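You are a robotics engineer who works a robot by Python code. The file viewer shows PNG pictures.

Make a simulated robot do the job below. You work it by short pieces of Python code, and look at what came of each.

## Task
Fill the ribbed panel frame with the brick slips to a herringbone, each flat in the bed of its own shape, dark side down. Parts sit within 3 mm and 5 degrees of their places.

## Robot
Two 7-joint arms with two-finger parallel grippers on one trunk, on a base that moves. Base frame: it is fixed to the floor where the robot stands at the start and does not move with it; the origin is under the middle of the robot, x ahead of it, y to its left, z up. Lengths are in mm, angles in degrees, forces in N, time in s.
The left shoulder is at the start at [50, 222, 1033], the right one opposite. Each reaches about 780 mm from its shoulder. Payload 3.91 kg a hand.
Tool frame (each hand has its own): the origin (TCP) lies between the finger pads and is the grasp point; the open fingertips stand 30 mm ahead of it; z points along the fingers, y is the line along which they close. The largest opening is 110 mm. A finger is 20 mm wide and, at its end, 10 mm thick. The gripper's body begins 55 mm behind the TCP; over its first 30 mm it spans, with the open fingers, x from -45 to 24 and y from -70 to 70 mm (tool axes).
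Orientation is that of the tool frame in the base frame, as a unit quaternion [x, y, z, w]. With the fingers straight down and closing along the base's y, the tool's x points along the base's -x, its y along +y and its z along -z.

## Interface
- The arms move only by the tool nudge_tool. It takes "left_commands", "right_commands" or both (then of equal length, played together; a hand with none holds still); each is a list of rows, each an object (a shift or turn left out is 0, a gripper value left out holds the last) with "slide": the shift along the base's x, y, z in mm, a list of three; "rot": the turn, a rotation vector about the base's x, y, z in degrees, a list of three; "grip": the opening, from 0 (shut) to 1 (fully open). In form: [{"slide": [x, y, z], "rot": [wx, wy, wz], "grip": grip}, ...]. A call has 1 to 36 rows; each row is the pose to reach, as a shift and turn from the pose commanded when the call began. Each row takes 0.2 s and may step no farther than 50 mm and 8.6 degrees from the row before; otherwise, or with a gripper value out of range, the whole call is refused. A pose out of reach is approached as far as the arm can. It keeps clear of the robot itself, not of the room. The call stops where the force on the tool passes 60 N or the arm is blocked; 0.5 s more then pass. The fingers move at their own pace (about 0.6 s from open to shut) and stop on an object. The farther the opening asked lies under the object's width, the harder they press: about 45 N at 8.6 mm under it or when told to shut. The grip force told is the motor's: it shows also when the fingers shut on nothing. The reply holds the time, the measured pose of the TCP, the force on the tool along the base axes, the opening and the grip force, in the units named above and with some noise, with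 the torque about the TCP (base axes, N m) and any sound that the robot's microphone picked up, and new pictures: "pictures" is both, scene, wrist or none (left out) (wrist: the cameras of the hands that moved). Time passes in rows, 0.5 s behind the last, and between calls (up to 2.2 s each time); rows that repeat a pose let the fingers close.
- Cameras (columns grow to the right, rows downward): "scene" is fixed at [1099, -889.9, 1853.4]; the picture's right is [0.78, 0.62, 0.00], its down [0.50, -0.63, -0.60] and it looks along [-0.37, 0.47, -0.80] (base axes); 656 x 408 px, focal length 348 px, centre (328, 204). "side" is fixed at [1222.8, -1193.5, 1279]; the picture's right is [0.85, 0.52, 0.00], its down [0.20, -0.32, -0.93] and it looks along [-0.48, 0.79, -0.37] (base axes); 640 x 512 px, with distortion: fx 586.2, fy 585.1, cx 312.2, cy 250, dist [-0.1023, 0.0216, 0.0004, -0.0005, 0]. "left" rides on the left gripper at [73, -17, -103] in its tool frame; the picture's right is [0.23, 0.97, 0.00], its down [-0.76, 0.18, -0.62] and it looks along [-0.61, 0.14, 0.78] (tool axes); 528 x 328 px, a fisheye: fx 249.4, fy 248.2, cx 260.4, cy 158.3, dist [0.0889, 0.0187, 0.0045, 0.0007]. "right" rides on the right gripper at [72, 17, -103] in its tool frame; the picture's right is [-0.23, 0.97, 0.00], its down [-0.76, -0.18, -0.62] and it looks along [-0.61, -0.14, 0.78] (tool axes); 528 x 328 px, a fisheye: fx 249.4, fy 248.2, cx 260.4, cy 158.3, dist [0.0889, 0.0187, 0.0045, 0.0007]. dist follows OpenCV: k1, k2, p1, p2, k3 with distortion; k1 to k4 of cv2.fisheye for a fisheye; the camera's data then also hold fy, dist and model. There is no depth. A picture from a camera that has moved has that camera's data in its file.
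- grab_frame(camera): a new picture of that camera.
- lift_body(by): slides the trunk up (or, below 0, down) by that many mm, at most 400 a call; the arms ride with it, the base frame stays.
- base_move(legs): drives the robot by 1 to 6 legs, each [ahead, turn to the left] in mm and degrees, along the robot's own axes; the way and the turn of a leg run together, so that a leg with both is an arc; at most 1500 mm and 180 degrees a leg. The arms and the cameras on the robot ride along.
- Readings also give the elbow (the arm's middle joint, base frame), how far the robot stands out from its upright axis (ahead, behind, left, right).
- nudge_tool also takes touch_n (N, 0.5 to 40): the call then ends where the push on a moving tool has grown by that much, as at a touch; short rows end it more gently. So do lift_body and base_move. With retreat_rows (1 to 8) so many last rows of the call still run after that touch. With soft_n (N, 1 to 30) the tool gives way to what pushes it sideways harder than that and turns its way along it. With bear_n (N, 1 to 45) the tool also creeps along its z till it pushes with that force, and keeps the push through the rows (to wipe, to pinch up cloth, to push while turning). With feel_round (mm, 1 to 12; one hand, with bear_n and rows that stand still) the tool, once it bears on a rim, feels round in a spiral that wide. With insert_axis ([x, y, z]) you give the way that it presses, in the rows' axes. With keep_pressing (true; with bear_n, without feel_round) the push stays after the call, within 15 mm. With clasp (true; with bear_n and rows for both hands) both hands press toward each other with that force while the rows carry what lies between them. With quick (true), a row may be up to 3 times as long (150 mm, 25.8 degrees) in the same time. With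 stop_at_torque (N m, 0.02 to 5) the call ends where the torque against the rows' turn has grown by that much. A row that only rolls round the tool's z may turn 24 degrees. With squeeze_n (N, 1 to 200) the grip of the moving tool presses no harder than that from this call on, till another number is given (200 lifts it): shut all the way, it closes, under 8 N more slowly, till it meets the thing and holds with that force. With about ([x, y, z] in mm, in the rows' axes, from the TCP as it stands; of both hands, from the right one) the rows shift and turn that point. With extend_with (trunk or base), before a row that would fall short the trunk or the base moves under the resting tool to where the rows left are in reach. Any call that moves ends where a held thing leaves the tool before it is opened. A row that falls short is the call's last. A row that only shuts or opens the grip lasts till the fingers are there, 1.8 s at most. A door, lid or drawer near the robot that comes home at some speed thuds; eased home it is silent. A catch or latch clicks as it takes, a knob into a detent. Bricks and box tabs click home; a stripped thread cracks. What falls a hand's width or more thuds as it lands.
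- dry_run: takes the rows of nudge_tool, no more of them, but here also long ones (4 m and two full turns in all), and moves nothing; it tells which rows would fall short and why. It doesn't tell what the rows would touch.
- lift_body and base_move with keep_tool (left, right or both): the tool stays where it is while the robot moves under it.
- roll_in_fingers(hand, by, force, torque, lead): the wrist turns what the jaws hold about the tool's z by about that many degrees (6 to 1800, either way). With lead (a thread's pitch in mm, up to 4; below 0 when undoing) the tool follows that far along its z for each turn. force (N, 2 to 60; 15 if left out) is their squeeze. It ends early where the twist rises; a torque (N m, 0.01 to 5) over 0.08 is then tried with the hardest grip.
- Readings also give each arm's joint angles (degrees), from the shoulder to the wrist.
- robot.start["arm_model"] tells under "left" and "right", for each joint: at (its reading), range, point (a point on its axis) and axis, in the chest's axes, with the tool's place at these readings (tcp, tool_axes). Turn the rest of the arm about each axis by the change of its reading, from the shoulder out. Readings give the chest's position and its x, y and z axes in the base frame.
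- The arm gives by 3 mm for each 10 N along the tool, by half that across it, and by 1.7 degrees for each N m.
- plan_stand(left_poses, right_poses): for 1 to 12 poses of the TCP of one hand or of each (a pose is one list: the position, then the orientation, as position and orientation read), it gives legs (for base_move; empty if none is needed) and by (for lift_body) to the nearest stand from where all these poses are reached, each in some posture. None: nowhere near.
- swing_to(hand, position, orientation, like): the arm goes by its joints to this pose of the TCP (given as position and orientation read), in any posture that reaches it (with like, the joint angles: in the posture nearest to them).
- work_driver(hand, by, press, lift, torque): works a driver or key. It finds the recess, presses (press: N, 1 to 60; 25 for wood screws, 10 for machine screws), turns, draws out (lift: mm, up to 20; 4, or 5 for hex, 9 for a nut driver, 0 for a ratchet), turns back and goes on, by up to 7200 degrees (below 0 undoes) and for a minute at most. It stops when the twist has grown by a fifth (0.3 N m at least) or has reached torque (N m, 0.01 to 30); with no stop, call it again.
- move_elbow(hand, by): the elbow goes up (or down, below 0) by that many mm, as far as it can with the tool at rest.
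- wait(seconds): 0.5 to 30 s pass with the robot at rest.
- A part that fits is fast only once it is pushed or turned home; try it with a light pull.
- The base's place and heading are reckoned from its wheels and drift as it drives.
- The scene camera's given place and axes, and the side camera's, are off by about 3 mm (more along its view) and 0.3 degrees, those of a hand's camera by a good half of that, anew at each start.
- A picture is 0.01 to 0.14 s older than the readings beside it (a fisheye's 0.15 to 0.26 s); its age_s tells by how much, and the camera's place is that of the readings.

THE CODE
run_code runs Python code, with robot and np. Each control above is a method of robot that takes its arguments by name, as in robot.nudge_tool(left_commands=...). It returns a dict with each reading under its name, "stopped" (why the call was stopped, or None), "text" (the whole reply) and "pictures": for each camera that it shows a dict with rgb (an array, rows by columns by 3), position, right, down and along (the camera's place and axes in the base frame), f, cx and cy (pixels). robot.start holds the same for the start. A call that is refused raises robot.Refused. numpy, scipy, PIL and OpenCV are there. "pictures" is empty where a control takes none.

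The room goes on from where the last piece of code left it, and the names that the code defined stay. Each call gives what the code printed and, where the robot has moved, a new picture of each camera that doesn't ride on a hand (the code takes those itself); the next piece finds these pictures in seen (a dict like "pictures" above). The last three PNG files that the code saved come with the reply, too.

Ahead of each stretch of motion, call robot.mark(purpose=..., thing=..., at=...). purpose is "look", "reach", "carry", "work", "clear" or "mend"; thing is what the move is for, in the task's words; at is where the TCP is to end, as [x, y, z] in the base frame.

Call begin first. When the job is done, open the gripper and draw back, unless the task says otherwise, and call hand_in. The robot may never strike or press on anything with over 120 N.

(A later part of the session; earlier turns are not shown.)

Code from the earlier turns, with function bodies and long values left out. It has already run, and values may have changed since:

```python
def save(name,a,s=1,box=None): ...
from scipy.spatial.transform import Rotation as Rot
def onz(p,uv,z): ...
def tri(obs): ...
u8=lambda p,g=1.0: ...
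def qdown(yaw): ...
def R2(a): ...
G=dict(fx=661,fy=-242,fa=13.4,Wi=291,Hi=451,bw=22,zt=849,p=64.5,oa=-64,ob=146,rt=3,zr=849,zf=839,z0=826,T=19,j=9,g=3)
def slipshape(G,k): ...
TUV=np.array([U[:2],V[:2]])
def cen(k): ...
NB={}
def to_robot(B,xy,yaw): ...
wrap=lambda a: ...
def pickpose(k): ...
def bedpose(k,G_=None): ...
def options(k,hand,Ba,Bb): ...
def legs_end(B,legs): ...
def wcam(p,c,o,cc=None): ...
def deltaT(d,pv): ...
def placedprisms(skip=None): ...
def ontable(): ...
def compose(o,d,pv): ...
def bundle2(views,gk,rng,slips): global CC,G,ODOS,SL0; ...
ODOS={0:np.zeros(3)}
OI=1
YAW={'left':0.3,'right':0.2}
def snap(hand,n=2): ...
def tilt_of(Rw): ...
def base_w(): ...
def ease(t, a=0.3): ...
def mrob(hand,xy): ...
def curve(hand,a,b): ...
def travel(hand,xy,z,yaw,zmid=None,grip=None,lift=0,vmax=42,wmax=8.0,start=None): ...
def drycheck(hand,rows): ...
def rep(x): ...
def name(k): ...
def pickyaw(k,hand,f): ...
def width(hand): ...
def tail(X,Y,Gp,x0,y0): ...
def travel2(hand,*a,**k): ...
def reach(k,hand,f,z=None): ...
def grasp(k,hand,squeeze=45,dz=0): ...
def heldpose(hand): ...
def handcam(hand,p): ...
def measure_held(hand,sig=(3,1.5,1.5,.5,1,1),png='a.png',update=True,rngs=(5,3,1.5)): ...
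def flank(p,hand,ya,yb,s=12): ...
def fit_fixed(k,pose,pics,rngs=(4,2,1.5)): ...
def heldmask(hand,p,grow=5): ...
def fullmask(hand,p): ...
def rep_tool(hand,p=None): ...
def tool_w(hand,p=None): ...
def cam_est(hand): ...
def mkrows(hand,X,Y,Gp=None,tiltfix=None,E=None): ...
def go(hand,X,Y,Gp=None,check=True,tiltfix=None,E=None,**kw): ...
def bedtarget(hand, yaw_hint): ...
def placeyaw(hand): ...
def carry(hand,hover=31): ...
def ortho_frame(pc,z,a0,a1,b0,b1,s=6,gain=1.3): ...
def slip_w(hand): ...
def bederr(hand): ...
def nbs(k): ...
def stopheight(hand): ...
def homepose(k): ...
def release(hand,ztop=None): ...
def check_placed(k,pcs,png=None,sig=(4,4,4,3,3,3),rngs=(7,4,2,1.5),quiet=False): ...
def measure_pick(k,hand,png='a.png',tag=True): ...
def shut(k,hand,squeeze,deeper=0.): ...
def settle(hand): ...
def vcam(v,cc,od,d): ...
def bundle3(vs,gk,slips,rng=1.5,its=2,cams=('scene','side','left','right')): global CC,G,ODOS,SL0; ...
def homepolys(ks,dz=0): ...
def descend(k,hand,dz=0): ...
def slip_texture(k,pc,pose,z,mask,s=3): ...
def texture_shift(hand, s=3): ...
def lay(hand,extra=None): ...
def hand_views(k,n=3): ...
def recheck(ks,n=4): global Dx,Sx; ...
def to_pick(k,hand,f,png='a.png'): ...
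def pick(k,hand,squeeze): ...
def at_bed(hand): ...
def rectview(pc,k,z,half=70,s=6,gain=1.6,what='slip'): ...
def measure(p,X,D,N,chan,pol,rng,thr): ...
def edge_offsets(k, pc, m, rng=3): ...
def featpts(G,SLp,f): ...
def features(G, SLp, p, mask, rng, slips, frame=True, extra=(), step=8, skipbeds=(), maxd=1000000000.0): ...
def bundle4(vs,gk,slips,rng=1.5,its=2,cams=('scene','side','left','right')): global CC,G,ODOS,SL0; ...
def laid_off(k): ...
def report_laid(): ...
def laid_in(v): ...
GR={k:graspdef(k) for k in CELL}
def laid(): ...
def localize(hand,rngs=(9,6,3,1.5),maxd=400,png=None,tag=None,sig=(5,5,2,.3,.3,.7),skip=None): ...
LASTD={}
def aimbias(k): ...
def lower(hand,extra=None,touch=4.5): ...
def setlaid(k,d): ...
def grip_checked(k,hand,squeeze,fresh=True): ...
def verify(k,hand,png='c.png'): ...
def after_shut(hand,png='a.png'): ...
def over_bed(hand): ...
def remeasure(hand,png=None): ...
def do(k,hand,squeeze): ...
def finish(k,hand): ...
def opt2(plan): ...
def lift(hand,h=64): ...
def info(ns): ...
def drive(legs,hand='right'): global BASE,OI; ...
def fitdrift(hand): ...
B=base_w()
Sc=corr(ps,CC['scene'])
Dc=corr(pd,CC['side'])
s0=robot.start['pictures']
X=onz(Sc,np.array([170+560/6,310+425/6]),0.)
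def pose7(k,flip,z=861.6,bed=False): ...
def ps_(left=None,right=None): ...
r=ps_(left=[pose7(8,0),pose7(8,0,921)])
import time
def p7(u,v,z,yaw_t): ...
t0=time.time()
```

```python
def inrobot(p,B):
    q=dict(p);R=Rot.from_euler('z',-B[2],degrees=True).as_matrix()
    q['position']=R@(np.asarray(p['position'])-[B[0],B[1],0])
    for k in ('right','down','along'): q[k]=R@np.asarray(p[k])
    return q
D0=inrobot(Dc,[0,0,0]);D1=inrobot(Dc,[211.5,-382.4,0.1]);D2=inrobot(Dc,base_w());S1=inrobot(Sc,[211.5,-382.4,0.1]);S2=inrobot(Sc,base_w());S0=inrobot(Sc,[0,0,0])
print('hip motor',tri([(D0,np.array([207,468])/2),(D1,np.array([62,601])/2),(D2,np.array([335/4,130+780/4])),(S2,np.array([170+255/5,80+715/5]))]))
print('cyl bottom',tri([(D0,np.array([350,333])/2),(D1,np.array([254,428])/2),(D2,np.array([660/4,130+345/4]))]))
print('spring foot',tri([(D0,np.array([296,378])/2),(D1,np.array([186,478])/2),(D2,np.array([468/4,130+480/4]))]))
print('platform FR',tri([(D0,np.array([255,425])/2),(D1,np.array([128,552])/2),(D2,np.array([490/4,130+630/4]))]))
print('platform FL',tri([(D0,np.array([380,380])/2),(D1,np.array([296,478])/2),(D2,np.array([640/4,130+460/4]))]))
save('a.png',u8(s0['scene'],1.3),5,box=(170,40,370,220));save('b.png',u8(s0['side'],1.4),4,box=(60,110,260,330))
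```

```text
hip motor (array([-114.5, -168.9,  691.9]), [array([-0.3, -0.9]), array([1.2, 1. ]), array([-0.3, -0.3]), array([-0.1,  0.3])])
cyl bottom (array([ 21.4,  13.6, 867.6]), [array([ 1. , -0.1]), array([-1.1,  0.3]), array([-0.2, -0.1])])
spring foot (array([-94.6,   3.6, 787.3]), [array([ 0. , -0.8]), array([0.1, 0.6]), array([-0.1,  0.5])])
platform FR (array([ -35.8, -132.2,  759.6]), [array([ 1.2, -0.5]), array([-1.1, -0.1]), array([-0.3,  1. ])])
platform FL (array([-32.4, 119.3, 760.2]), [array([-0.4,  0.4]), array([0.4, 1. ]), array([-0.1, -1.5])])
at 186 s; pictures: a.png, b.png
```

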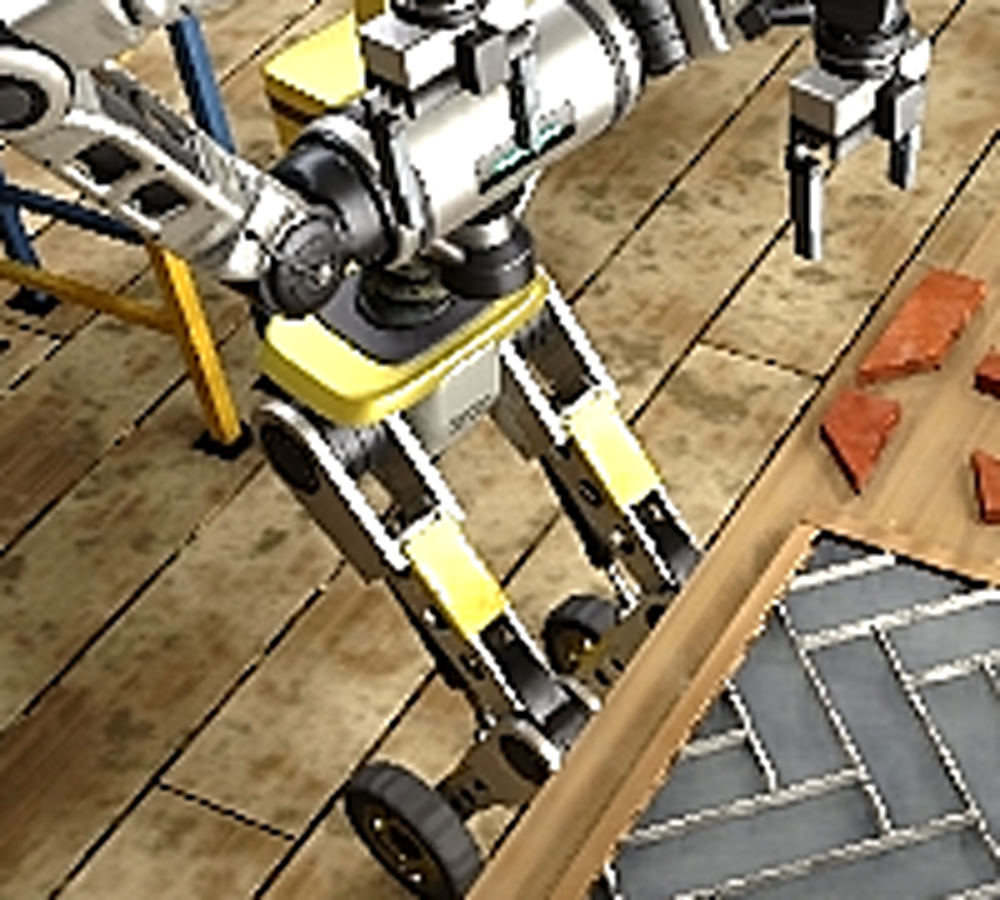

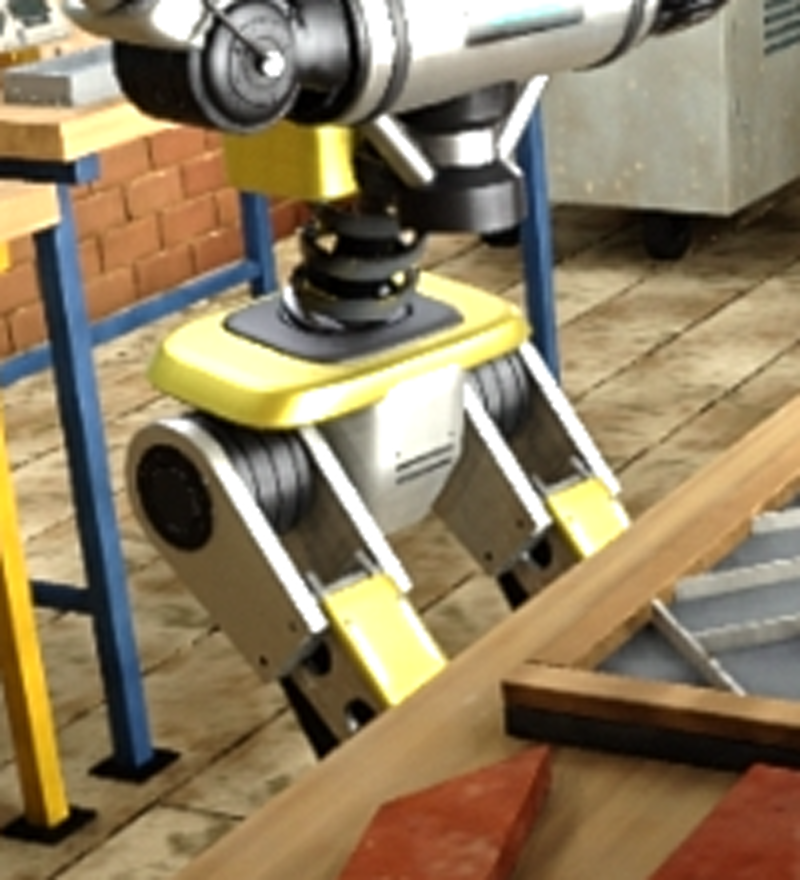

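```python
Bw=base_w()
def probe(i,j,dh,by=0,R_=535):
    S=np.r_[Bw[:2]+R2(Bw[2])@[75.*i,75.*j],Bw[2]+dh];P={'left':[],'right':[]}
    for hand,sg in (('left',1),('right',-1)):
        for a in (0,70,135):
            xr=np.array([50+R_*np.cos(np.radians(a)),sg*(222+R_*np.sin(np.radians(a)))])
            P[hand].append(list(rep(np.r_[S[:2]+R2(S[2])@xr,862+by]))+qdown(S[2]+sg*(120+a)))
    r=robot.plan_stand(left_poses=P['left'],right_poses=P['right']);L=r.get('legs');want=((TUV@S[:2]).round(),round(S[2]-G['fa']))
    if L is None: return want,None
    E=legs_end(Bw,[[a+1e-9,t+1e-9] for a,t in L]) if len(L) else Bw
    return want,((TUV@E[:2]).round(),round(E[2]-G['fa']),r['by'])
t0=time.time()
for dh in (-15,0,15,30,45,60,75):
    print(dh,probe(-2,0,dh))
print(time.time()-t0)
```

```text
-15 ((array([  70., -454.]), 0), (array([  70., -454.]), 0, 0.0))
0 ((array([  70., -454.]), 15), (array([  70., -454.]), 15, 0.0))
15 ((array([  70., -454.]), 30), (array([  70., -454.]), 30, 0.0))
30 ((array([  70., -454.]), 45), (array([  70., -454.]), 45, 0.0))
45 ((array([  70., -454.]), 60), None)
60 ((array([  70., -454.]), 75), (array([  70., -454.]), 75, 0.0))
75 ((array([  70., -454.]), 90), None)
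3.163133144378662
at 186 s; pictures: scene, side
```

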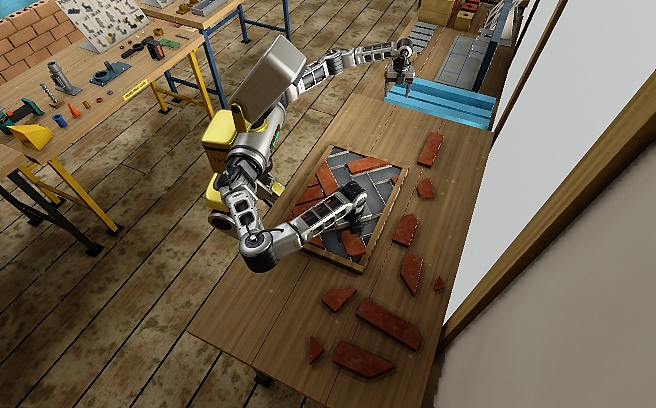

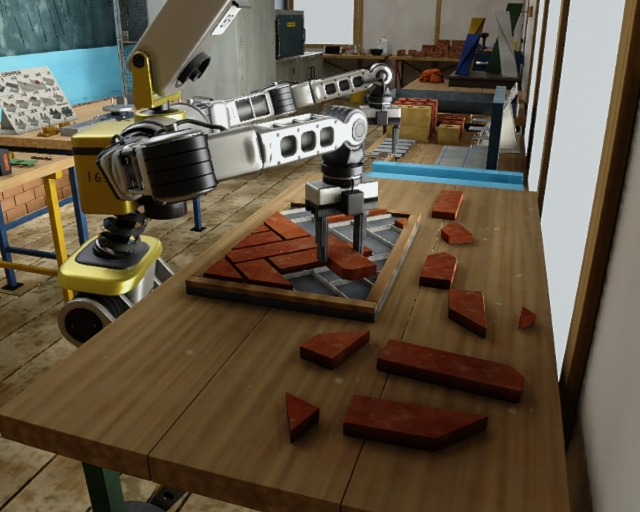

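```python
cand=[(-1,0),(-1,-1),(0,2),(-1,-2),(0,1),(0,0),(0,-1),(1,2),(0,-2),(1,1),(1,0)]
print([int(probe.__globals__['TUV'][0]@(Bw[:2]+R2(Bw[2])@[75.*i,75.*j])) for i,j in cand])
t0=time.time()
for by in (0,-100,100):
    for dh in (-30,-15,0,15,30,60,90):
        s=''
        for i,j in cand:
            w,g=probe(i,j,dh,by,R_=535)
            s+=' %4s'%('-' if g is None else ('ok' if (np.abs(g[0]-w[0]).max()<5 and g[1]==w[1] and g[2]==by) else ('b%d'%(g[2]/100) if np.abs(g[0]-w[0]).max()<5 and g[1]==w[1] else '?')))
        print('by',by,'h',w[1],s)
    if time.time()-t0>100: break
print(time.time()-t0)
```

```text
[142, 161, 177, 180, 196, 215, 234, 249, 253, 268, 287]
by 0 h -15    ok   ok   ok   ok   ok    -    -    -    -    -    -
by 0 h 0    ok   ok   ok   ok   ok   ok   ok    -    -    -    -
by 0 h 15    ok   ok   ok   ok   ok   ok    -    -    -    -    -
by 0 h 30    ok   ok  b-1    -    -    -    -    -    -    -    -
by 0 h 45    ok  b-1    -    -    -    -    -    -    -    -    -
by 0 h 75    ok  b-1    -    -    -    -    -    -    -    -    -
by 0 h 105    ok    -    -    -    -    -    -    -    -    -    -
by -100 h -15    ok   ok   ok   ok   ok    -    -    -    -    -    -
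by -100 h 0    ok   ok   ok   ok   ok   ok   ok    -    -    -    -
by -100 h 15    ok   ok   ok   ok   ok   ok    -    -    -    -    -
by -100 h 30    ok   ok   ok    -    -    -    -    -    -    -    -
by -100 h 45    ok   ok    -    -    -    -    -    -    -    -    -
by -100 h 75    ok   ok    -    -    -    -    -    -    -    -    -
by -100 h 105    ok  b-2  b-2  b-2    -    -    -    -    -    -    -
by 100 h -15    ok   ok   ok   ok   ok    -    -    -    -    -    -
by 100 h 0    ok   ok   ok   ok   ok   ok   ok    -    -    -    -
by 100 h 15    ok   ok   ok   ok   ok   ok    -    -    -    -    -
by 100 h 30    ok   ok    -    -    -    -    -    -    -    -    -
by 100 h 45    ok    -    -    -    -    -    -    -    -    -    -
by 100 h 75    ok    -    -    -    -    -    -    -    -    -    -
by 100 h 105    ok    -    -    -    -    -    -    -    -    -    -
81.21178984642029
at 186 s; pictures: scene, side
```

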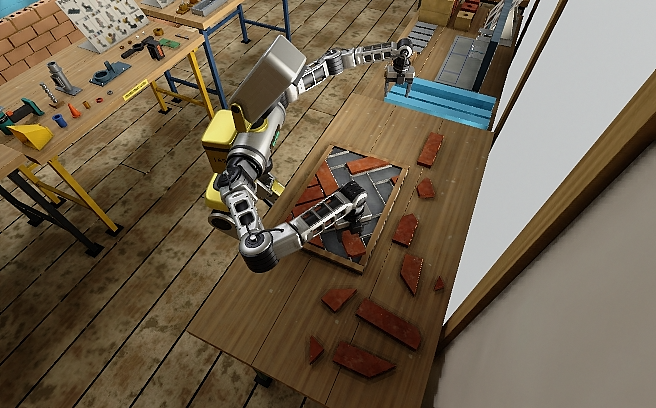

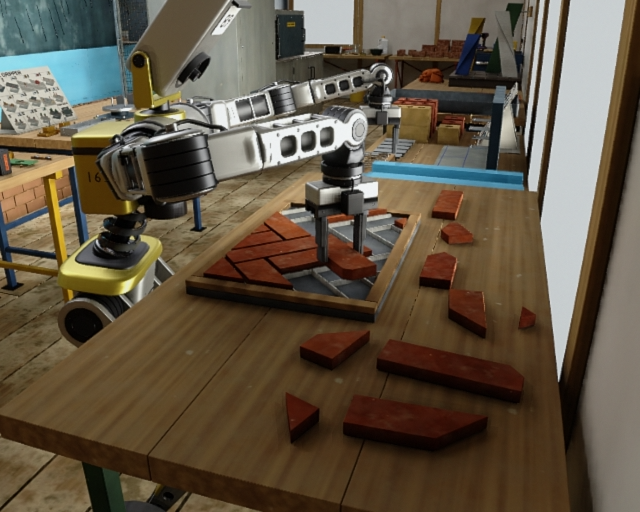

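```python
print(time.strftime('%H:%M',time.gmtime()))
LASTD['right']=np.array([0,0,-2.,0,-.1,0]);LASTD['left']=np.array([-2.,-1,-1.4,0,-.2,0])
snap('right',3);localize('right');remeasure('right');texture_shift('right')
Bw=base_w();SWn=[Bw]
for k in (2,1,6,4,7,17,14):
    for o in options(k,'right',Bw,Bw): print(k,{a:(np.round(b).tolist()) for a,b in o.items()}) if k not in (14,) else None
print(YAW,placeyaw('right'))
```

```text
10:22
  seen at [ 791.5 -395.7  924.4] -32.44 tilt [-0.27 -0.09] | vs reported [ 0.44 -0.14 -0.56 -0.03 -0.03  0.08] sd [0.14 0.13 0.16 0.05] n 246 med 0.12
  in hand [  1.89   0.36 -20.43   0.02  -0.07   0.04] sd [0.14 0.08 0.14 0.12 0.28 0.07] edges [ 0 34 17 20] med 0.62
  texture: in-hand x 1.01 y 0.36 corr 0.88
2 {'f': 0, 'f2': 0, 'ya': -269.0, 'yb': 30.0, 'ja': 22.0, 'jb': 117.0, 'pen': 0.0, 'xa': [144.0, -404.0], 'xb': [330.0, 132.0]}
2 {'f': 180, 'f2': 0, 'ya': -449.0, 'yb': -150.0, 'ja': -158.0, 'jb': -63.0, 'pen': 179.0, 'xa': [144.0, -404.0], 'xb': [330.0, 132.0]}
1 {'f': 0, 'f2': 0, 'ya': -80.0, 'yb': 30.0, 'ja': 114.0, 'jb': 111.0, 'pen': 0.0, 'xa': [370.0, -605.0], 'xb': [293.0, 175.0]}
1 {'f': 180, 'f2': 0, 'ya': -260.0, 'yb': -150.0, 'ja': -66.0, 'jb': -69.0, 'pen': 0.0, 'xa': [370.0, -605.0], 'xb': [293.0, 175.0]}
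6 {'f': 0, 'f2': 0, 'ya': -303.0, 'yb': -60.0, 'ja': -140.0, 'jb': 63.0, 'pen': 35.0, 'xa': [396.0, -449.0], 'xb': [508.0, 7.0]}
6 {'f': 180, 'f2': 0, 'ya': -123.0, 'yb': -240.0, 'ja': 40.0, 'jb': -117.0, 'pen': 0.0, 'xa': [396.0, -449.0], 'xb': [508.0, 7.0]}
4 {'f': 0, 'f2': 0, 'ya': -285.0, 'yb': 30.0, 'ja': -134.0, 'jb': 152.0, 'pen': 139.0, 'xa': [595.0, -160.0], 'xb': [502.0, 81.0]}
4 {'f': 180, 'f2': 0, 'ya': -105.0, 'yb': -150.0, 'ja': 46.0, 'jb': -28.0, 'pen': 0.0, 'xa': [595.0, -160.0], 'xb': [502.0, 81.0]}
7 {'f': 0, 'f2': 0, 'ya': -22.0, 'yb': -60.0, 'ja': 176.0, 'jb': 52.0, 'pen': 430.0, 'xa': [563.0, -494.0], 'xb': [452.0, -25.0]}
7 {'f': 180, 'f2': 0, 'ya': -202.0, 'yb': -240.0, 'ja': -4.0, 'jb': -128.0, 'pen': 1.0, 'xa': [563.0, -494.0], 'xb': [452.0, -25.0]}
17 {'f': 0, 'f2': 0, 'ya': -99.0, 'yb': -60.0, 'ja': 76.0, 'jb': 69.0, 'pen': 0.0, 'xa': [617.0, -314.0], 'xb': [357.0, -264.0]}
17 {'f': 180, 'f2': 0, 'ya': -279.0, 'yb': -240.0, 'ja': -104.0, 'jb': -111.0, 'pen': 0.0, 'xa': [617.0, -314.0], 'xb': [357.0, -264.0]}
Traceback (most recent call last):
  File "code84", line 7, in <module>
    for o in options(k,'right',Bw,Bw): print(k,{a:(np.round(b).tolist()) for a,b in o.items()}) if k not in (14,) else None
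             ~~~~~~~^^^^^^^^^^^^^^^^^
  File "code25", line 15, in options
    xa,ya=to_robot(Ba,*pickpose(k));xb,yb=to_robot(Bb,*bedpose(k));ca=jcentre(hand,xa)[0];cb=jcentre(hand,xb)[0];O=[]
                                                                      ~~~~~~~~~~~~~~~~^^^
TypeError: 'NoneType' object is not subscriptable
at 186 s; pictures: none, as the robot has not moved
```

```python
print(YAW,placeyaw('right'))
assert abs(placeyaw('right')+122)<5
carry('right');finish(2,'right')
```

```text
{'left': np.float64(305.12922563428776), 'right': np.float64(-32.44442369024195)} -121.82653737475633
  right 20 rows t=190.1 aim [ 535.7  -82.   907.3 -121.8] reported [536.7 -82.  907.5] -121.7 [0.   0.05] F [0.7, 0.2, -2.7] w 56.7 13.7 q [ 116  -11 -104   84  -61   76   58] elb z 1161.2  stops so far: 1
  in hand [  1.79   0.38 -20.41   0.01   0.15   0.01] sd [0.12 0.06 0.13 0.12 0.26 0.06] edges [ 0 29 17 20] med 0.17
  texture: in-hand x 1.07 y 0.38 corr 0.92
  seen at [533.1 -81.7 907.9] -121.71 tilt [0.03 0.12] | vs reported [-3.76  0.48  0.33  0.03 -0.05 -0.08] sd [0.1  0.14 0.26 0.06] n 175 med 0.07
  F [0.1, 0.9, -3.9] w 56.7 off bed [-2.26  0.77 31.55] 0.09 slip tilt [-0.12 -0.24]
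  stop height 9.6 neighbours [3]
  right 7 rows t=192.3 aim [ 535.9  -82.8  886.1 -121.8] reported [539.3 -81.8 886.7] -121.7 [0.   0.09] F [-0.6, -0.4, -3.6] w 56.7 13.8 q [ 115  -12 -106   85  -63   73   59] elb z 1152.3  stops so far: 1
  in hand [  1.42   0.39 -20.35   0.     0.03   0.05] sd [0.16 0.06 0.13 0.12 0.25 0.06] edges [ 0 34  9 20] med 0.19
  seen at [535.3 -82.6 887.3] -121.72 tilt [0.02 0.1 ] | vs reported [-4.04 -0.8   0.57  0.01 -0.02 -0.04] sd [0.1  0.13 0.24 0.06] n 146 med 0.07
  off bed [-0.12 -0.2  11.03] 0.12 slip tilt [-0.04 -0.12] stop height 9.6
  right 6 rows t=194.2 aim [ 535.3  -82.6  921.  -121.7] reported [538.8 -83.2 920.5] -121.7 [-0.03  0.14] F [0.6, -0.5, -0.3] w 68.9 0.1 q [ 117  -11 -102   84  -61   77   58] elb z 1168.2  stops so far: 1
  seen at [535.8 -82.3 919.6] -121.78 tilt [0.1  0.18] | vs reported [-2.9   0.95 -0.94  0.04 -0.13 -0.09] sd [0.1  0.13 0.19 0.06] n 235 med 0.13
  slip 2 off its place (x y z, tilt tilt yaw) [ 0.13 -0.15  0.   -0.    0.    0.06] sd [0.11 0.14 0.01 0.01 0.01 0.1 ] edges [ 3 52 11 37  5] med 0.23
at 194 s; pictures: scene, side, b.png, a.png, c.png
```

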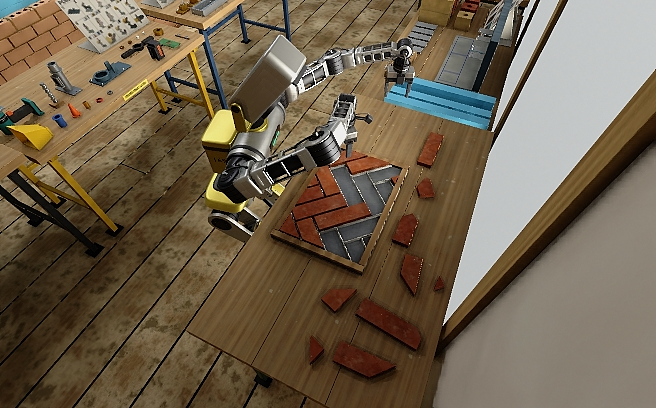

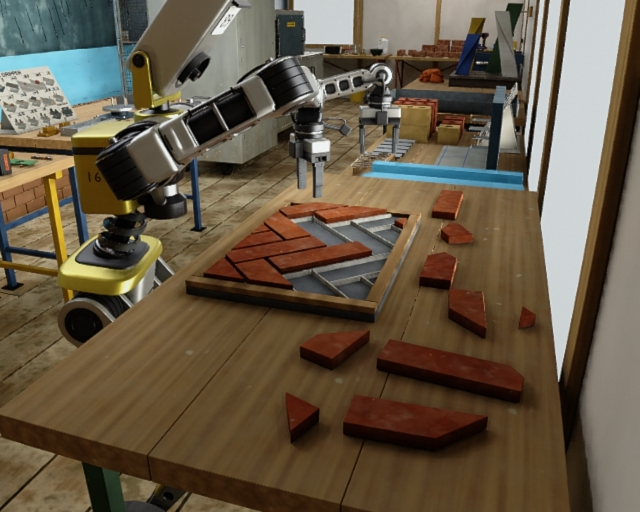

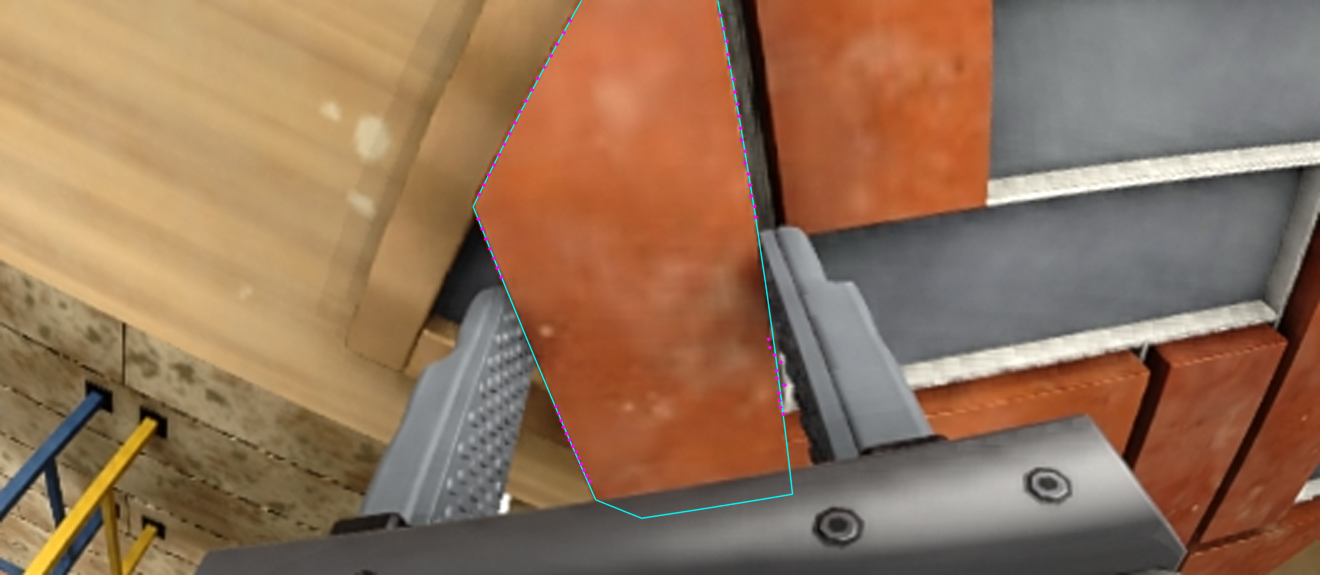

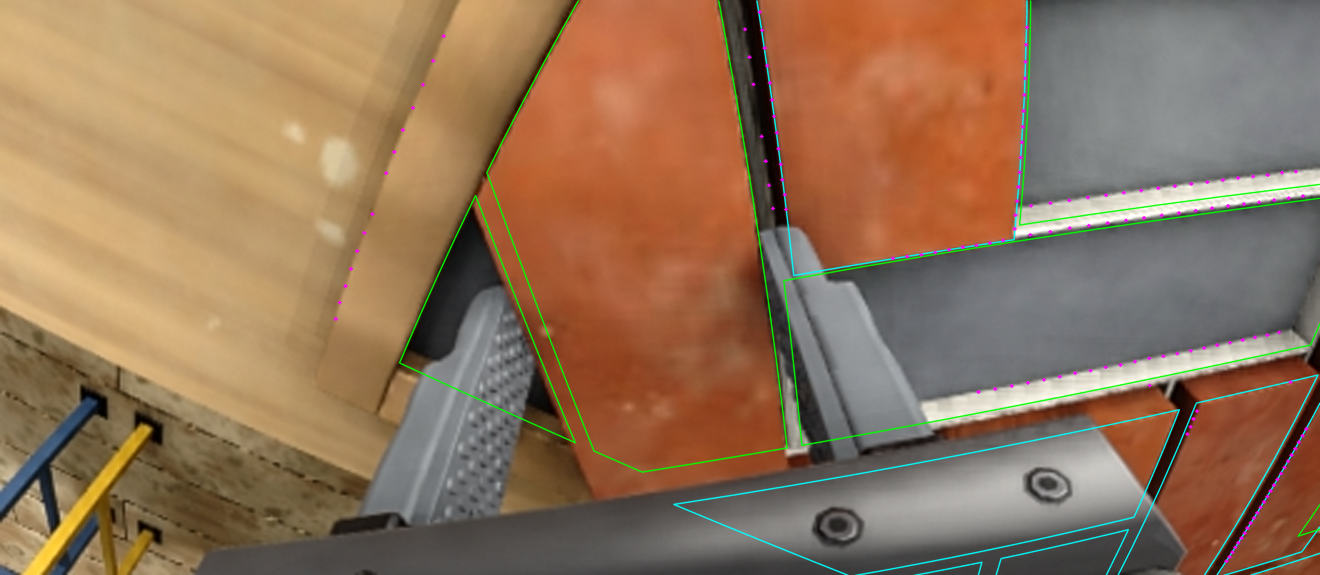

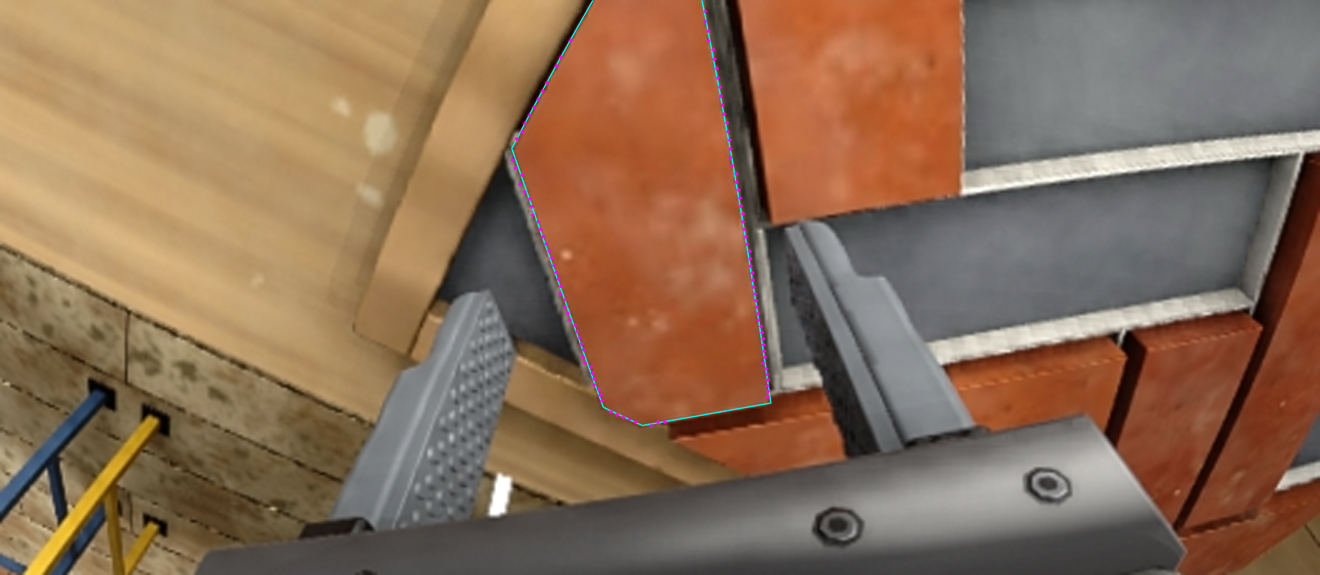

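```python
print(GR[1],GR[15],slipshape(G,15)-cen(15))
to_pick(1,'right',180,'b.png')
```

```text
(array([-132.5,  215.2]), np.float64(45.0), np.float64(37.90307970007019)) (array([ 134.2, -130.9]), np.float64(90.0), np.float64(23.43439814750208)) [[-15.6  -0. ]
 [  7.8 -23.4]
 [  7.8  23.4]]
  right 24 rows t=199.3 aim [ 916.6 -716.   921.  -232.4] reported [ 921.5 -716.   921.4] -232.5 [0.21 0.05] F [-0.6, 0.1, -0.6] w 62.5 0.0 q [ 128   82 -120   69  -88   99   66] elb z 1063.5  stops so far: 1
  seen at [ 918.  -716.3  921.9] -232.37 tilt [ 0.01 -0.1 ] | vs reported [-3.73 -0.62  0.51 -0.11  0.2   0.07] sd [0.11 0.15 0.3  0.06] n 273 med 0.15
  slip 1 vs model [-0.04  0.1   0.17] sd [0.15 0.14 0.23] edges [30  4 20] med 0.12 | in hand frame [1.17 0.85 0.17] depth -52.49
at 200 s; pictures: scene, side, b.png
```

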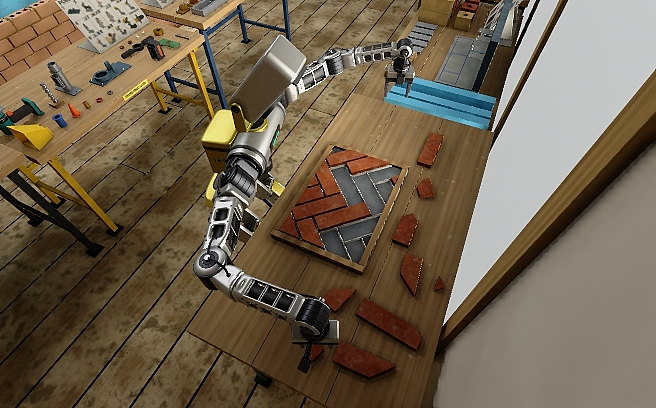

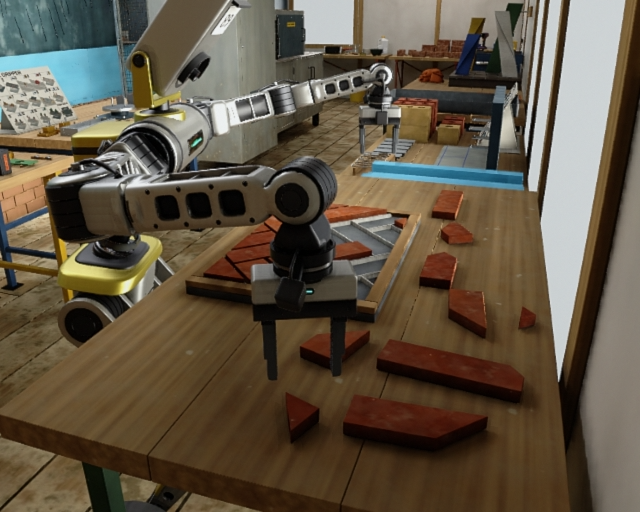

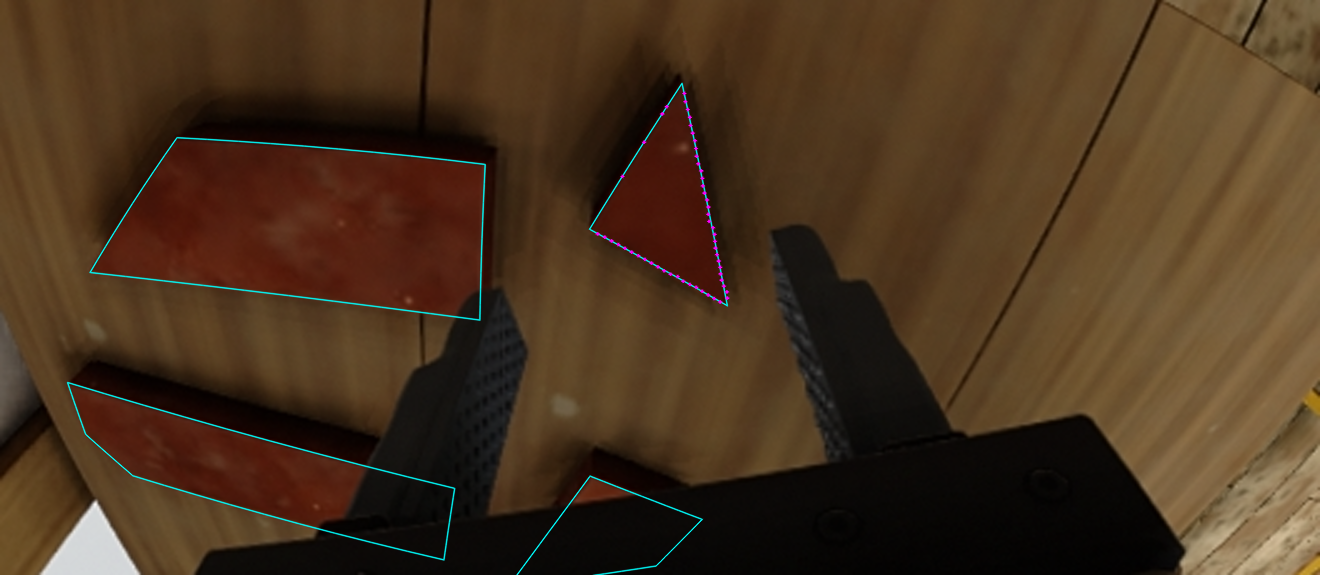

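```python
do(1,'right',8)
```

```text
right 6 rows t=201.3 aim [ 916.6 -715.9  861.6 -232.2] reported [ 919.7 -716.7  859.6] -232.5 [0.21 0.11] F [-0.4, -0.4, 0.1] w 62.5 0.0 q [ 120   84 -122   71  -86   89   67] elb z 1053.3  stops so far: 1
  seen at [ 916.2 -716.7  861.5] -232.39 tilt [ 0.1 -0.1] | vs reported [-3.49 -0.03  1.86 -0.21  0.11  0.12] sd [0.19 0.22 0.3  0.09] n 157 med 0.14
  slip 1 vs model [ 0.13  0.01 -0.12] sd [0.2  0.14 0.28] edges [29  1 20] med 0.16 | in hand frame [ 0.34 -0.86  0.08] depth 7.95
  shut t=203.3 w 37.9 of 37.9 12.0 F [0.5, -0.5, 0.0] [0.0, 0.0, -0.03] predicted in hand [  0.39   0.   -22.05   0.    -0.14   0.  ] 
  seen at [ 916.7 -716.4  860.5] -232.54 tilt [ 0.14 -0.06] | vs reported [-3.06  0.17  0.47 -0.17  0.09 -0.05] sd [0.22 0.45 0.4  0.15] n 133 med 0.15
  by the table [  0.43   0.1  -21.06   0.    -0.14   0.  ] depth 8.9
  in hand [  1.04   0.17 -21.03  -0.    -0.     0.13] sd [0.22 0.09 0.15 0.1  0.1  0.19] edges [21  0 17] med 0.11
  texture: in-hand x 0.91 y 0.17 corr 0.73
  right 29 rows t=209.4 aim [ 482.7  -62.1  907.9 -121.9] reported [484.8 -61.  909.6] -121.6 [-0.11  0.09] F [-0.2, 0.1, 0.0] w 37.8 11.5 q [111 -19 -96  80 -68  81  65] elb z 1135.6  stops so far: 1
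  in hand [  0.41   0.25 -21.04  -0.     0.     0.13] sd [0.15 0.08 0.14 0.12 0.27 0.19] edges [17 16 17] med 0.16
  texture: in-hand x 0.93 y -0.42 corr 0.69
  seen at [481.7 -60.9 908.8] -121.76 tilt [-0.25  0.18] | vs reported [-3.16  0.38 -0.86  0.05  0.12 -0.25] sd [0.12 0.22 0.3  0.08] n 191 med 0.17
  F [-0.3, 0.2, -0.5] w 37.8 off bed [-0.76  1.84 31.89] 0.17 slip tilt [ 0.25 -0.18]
  stop height 9.0 neighbours [2]
  right 7 rows t=211.7 aim [ 483.   -63.1  886.1 -121.9] reported [486.  -63.8 886. ] -121.9 [-0.17  0.1 ] F [-0.9, -0.6, 0.2] w 37.8 10.8 q [109 -19 -98  81 -69  79  66] elb z 1121.9  stops so far: 1
  in hand [  0.42   0.23 -20.99  -0.    -0.17   0.01] sd [0.14 0.07 0.14 0.12 0.27 0.17] edges [24 16 17] med 0.2
  seen at [483.  -63.3 886.3] -122.22 tilt [-0.26  0.22] | vs reported [-3.01  0.55  0.31  0.12  0.09 -0.27] sd [0.11 0.14 0.23 0.07] n 190 med 0.18
  off bed [ 0.44 -0.58  9.39] -0.42 slip tilt [ 0.35 -0.08] stop height 9.0
  right 6 rows t=213.4 aim [ 483.   -63.3  921.  -122.2] reported [487.1 -63.5 920.6] -122.0 [-0.11  0.07] F [-0.5, -0.2, -0.3] w 49.9 0.1 q [112 -18 -95  80 -67  82  65] elb z 1140.2  stops so far: 1
  seen at [482.7 -63.6 918.2] -122.19 tilt [-0.16  0.23] | vs reported [-4.46  0.12 -2.48  0.16  0.05 -0.24] sd [0.11 0.15 0.24 0.06] n 215 med 0.16
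  slip 1 off its place (x y z, tilt tilt yaw) [-0.34  0.31 -0.    0.   -0.    0.83] sd [0.1  0.1  0.01 0.01 0.01 0.24] edges [22 20 20] med 0.11
at 213 s; pictures: scene, side, b.png, a.png, c.png
```

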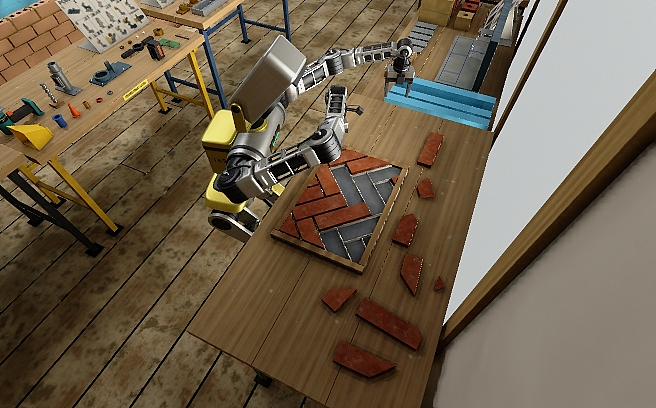

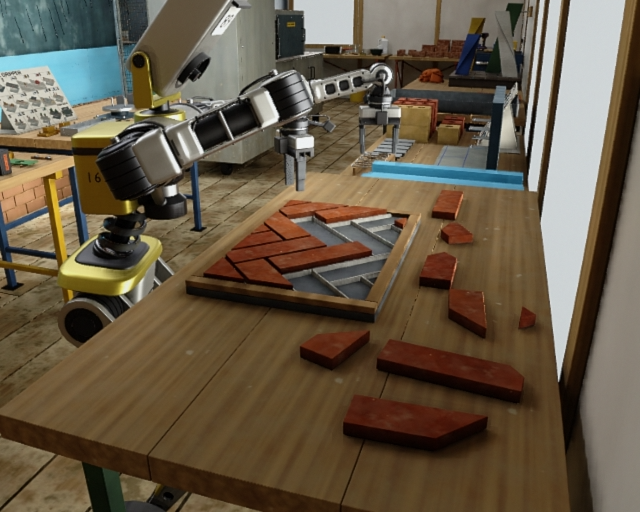

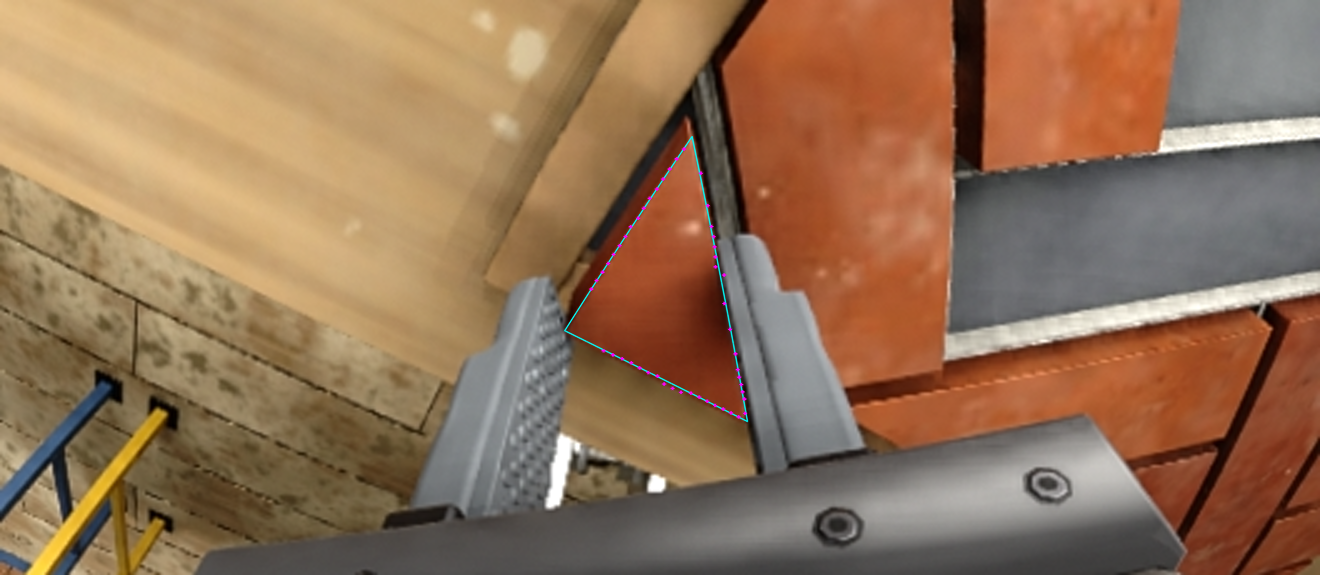

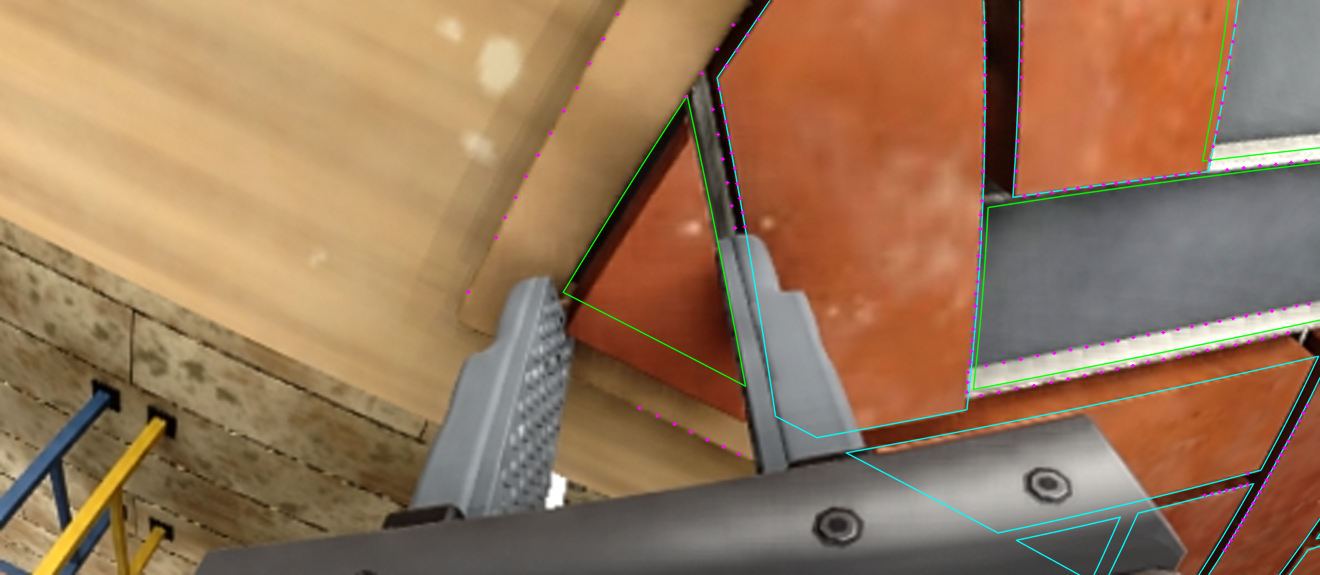

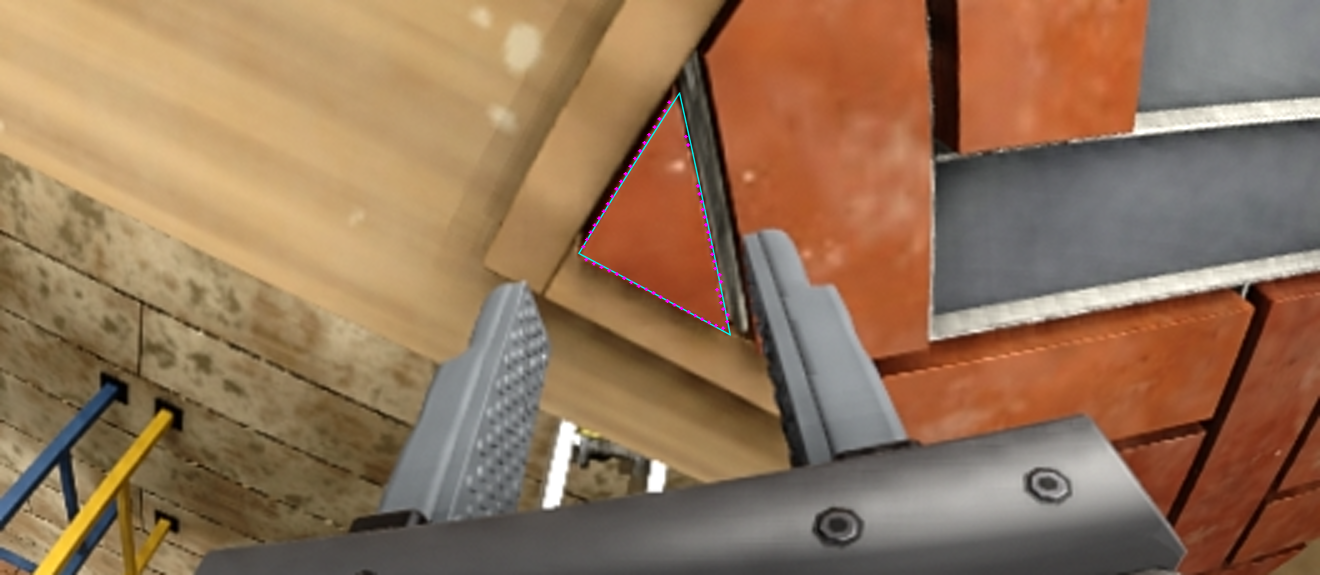

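```python
recheck([1,2]);print(NB[4],NB[6],NB[7],NB[14],NB[15],NB[16],NB[17],NB[8]);to_pick(4,'right',180,'b.png')
```

```text
slip 1 off its place (x y z, tilt tilt yaw) [-0.41  0.29  0.05 -0.04 -0.63  0.88] sd [0.2  0.15 0.32 0.72 1.1  0.27] edges [38 32 33] med 0.16
  slip 2 off its place (x y z, tilt tilt yaw) [ 0.01 -0.29 -0.    0.   -0.35  0.07] sd [0.13 0.16 0.17 0.31 0.37 0.1 ] edges [11 99 32 43  7] med 0.18
[3, 5, 6] [5, 7] [6, 8] [13, 15, 16] [14, 16] [15, 17] [14, 18] [7, 9]
  right 17 rows t=216.9 aim [ 906.2 -217.1  921.   -77.1] reported [ 910.7 -217.   923.2] -76.9 [-0.06 -0.09] F [-0.4, -1.0, 0.2] w 81.0 0.1 q [101  14 -98  42 -79  94 -47] elb z 1089.1  stops so far: 1
  seen at [ 909.3 -217.   923.6] -76.97 tilt [-0.04 -0.1 ] | vs reported [-1.25 -0.32  0.32 -0.02  0.03  0.  ] sd [0.09 0.19 0.24 0.06] n 301 med 0.17
  slip 4 vs model [ 0.47  0.24 -0.32] sd [0.08 0.16 0.14] edges [22 41  4 11 41] med 0.54 | in hand frame [-0.65 -2.51 -0.49] depth -54.2
at 217 s; pictures: scene, side, b.png
```

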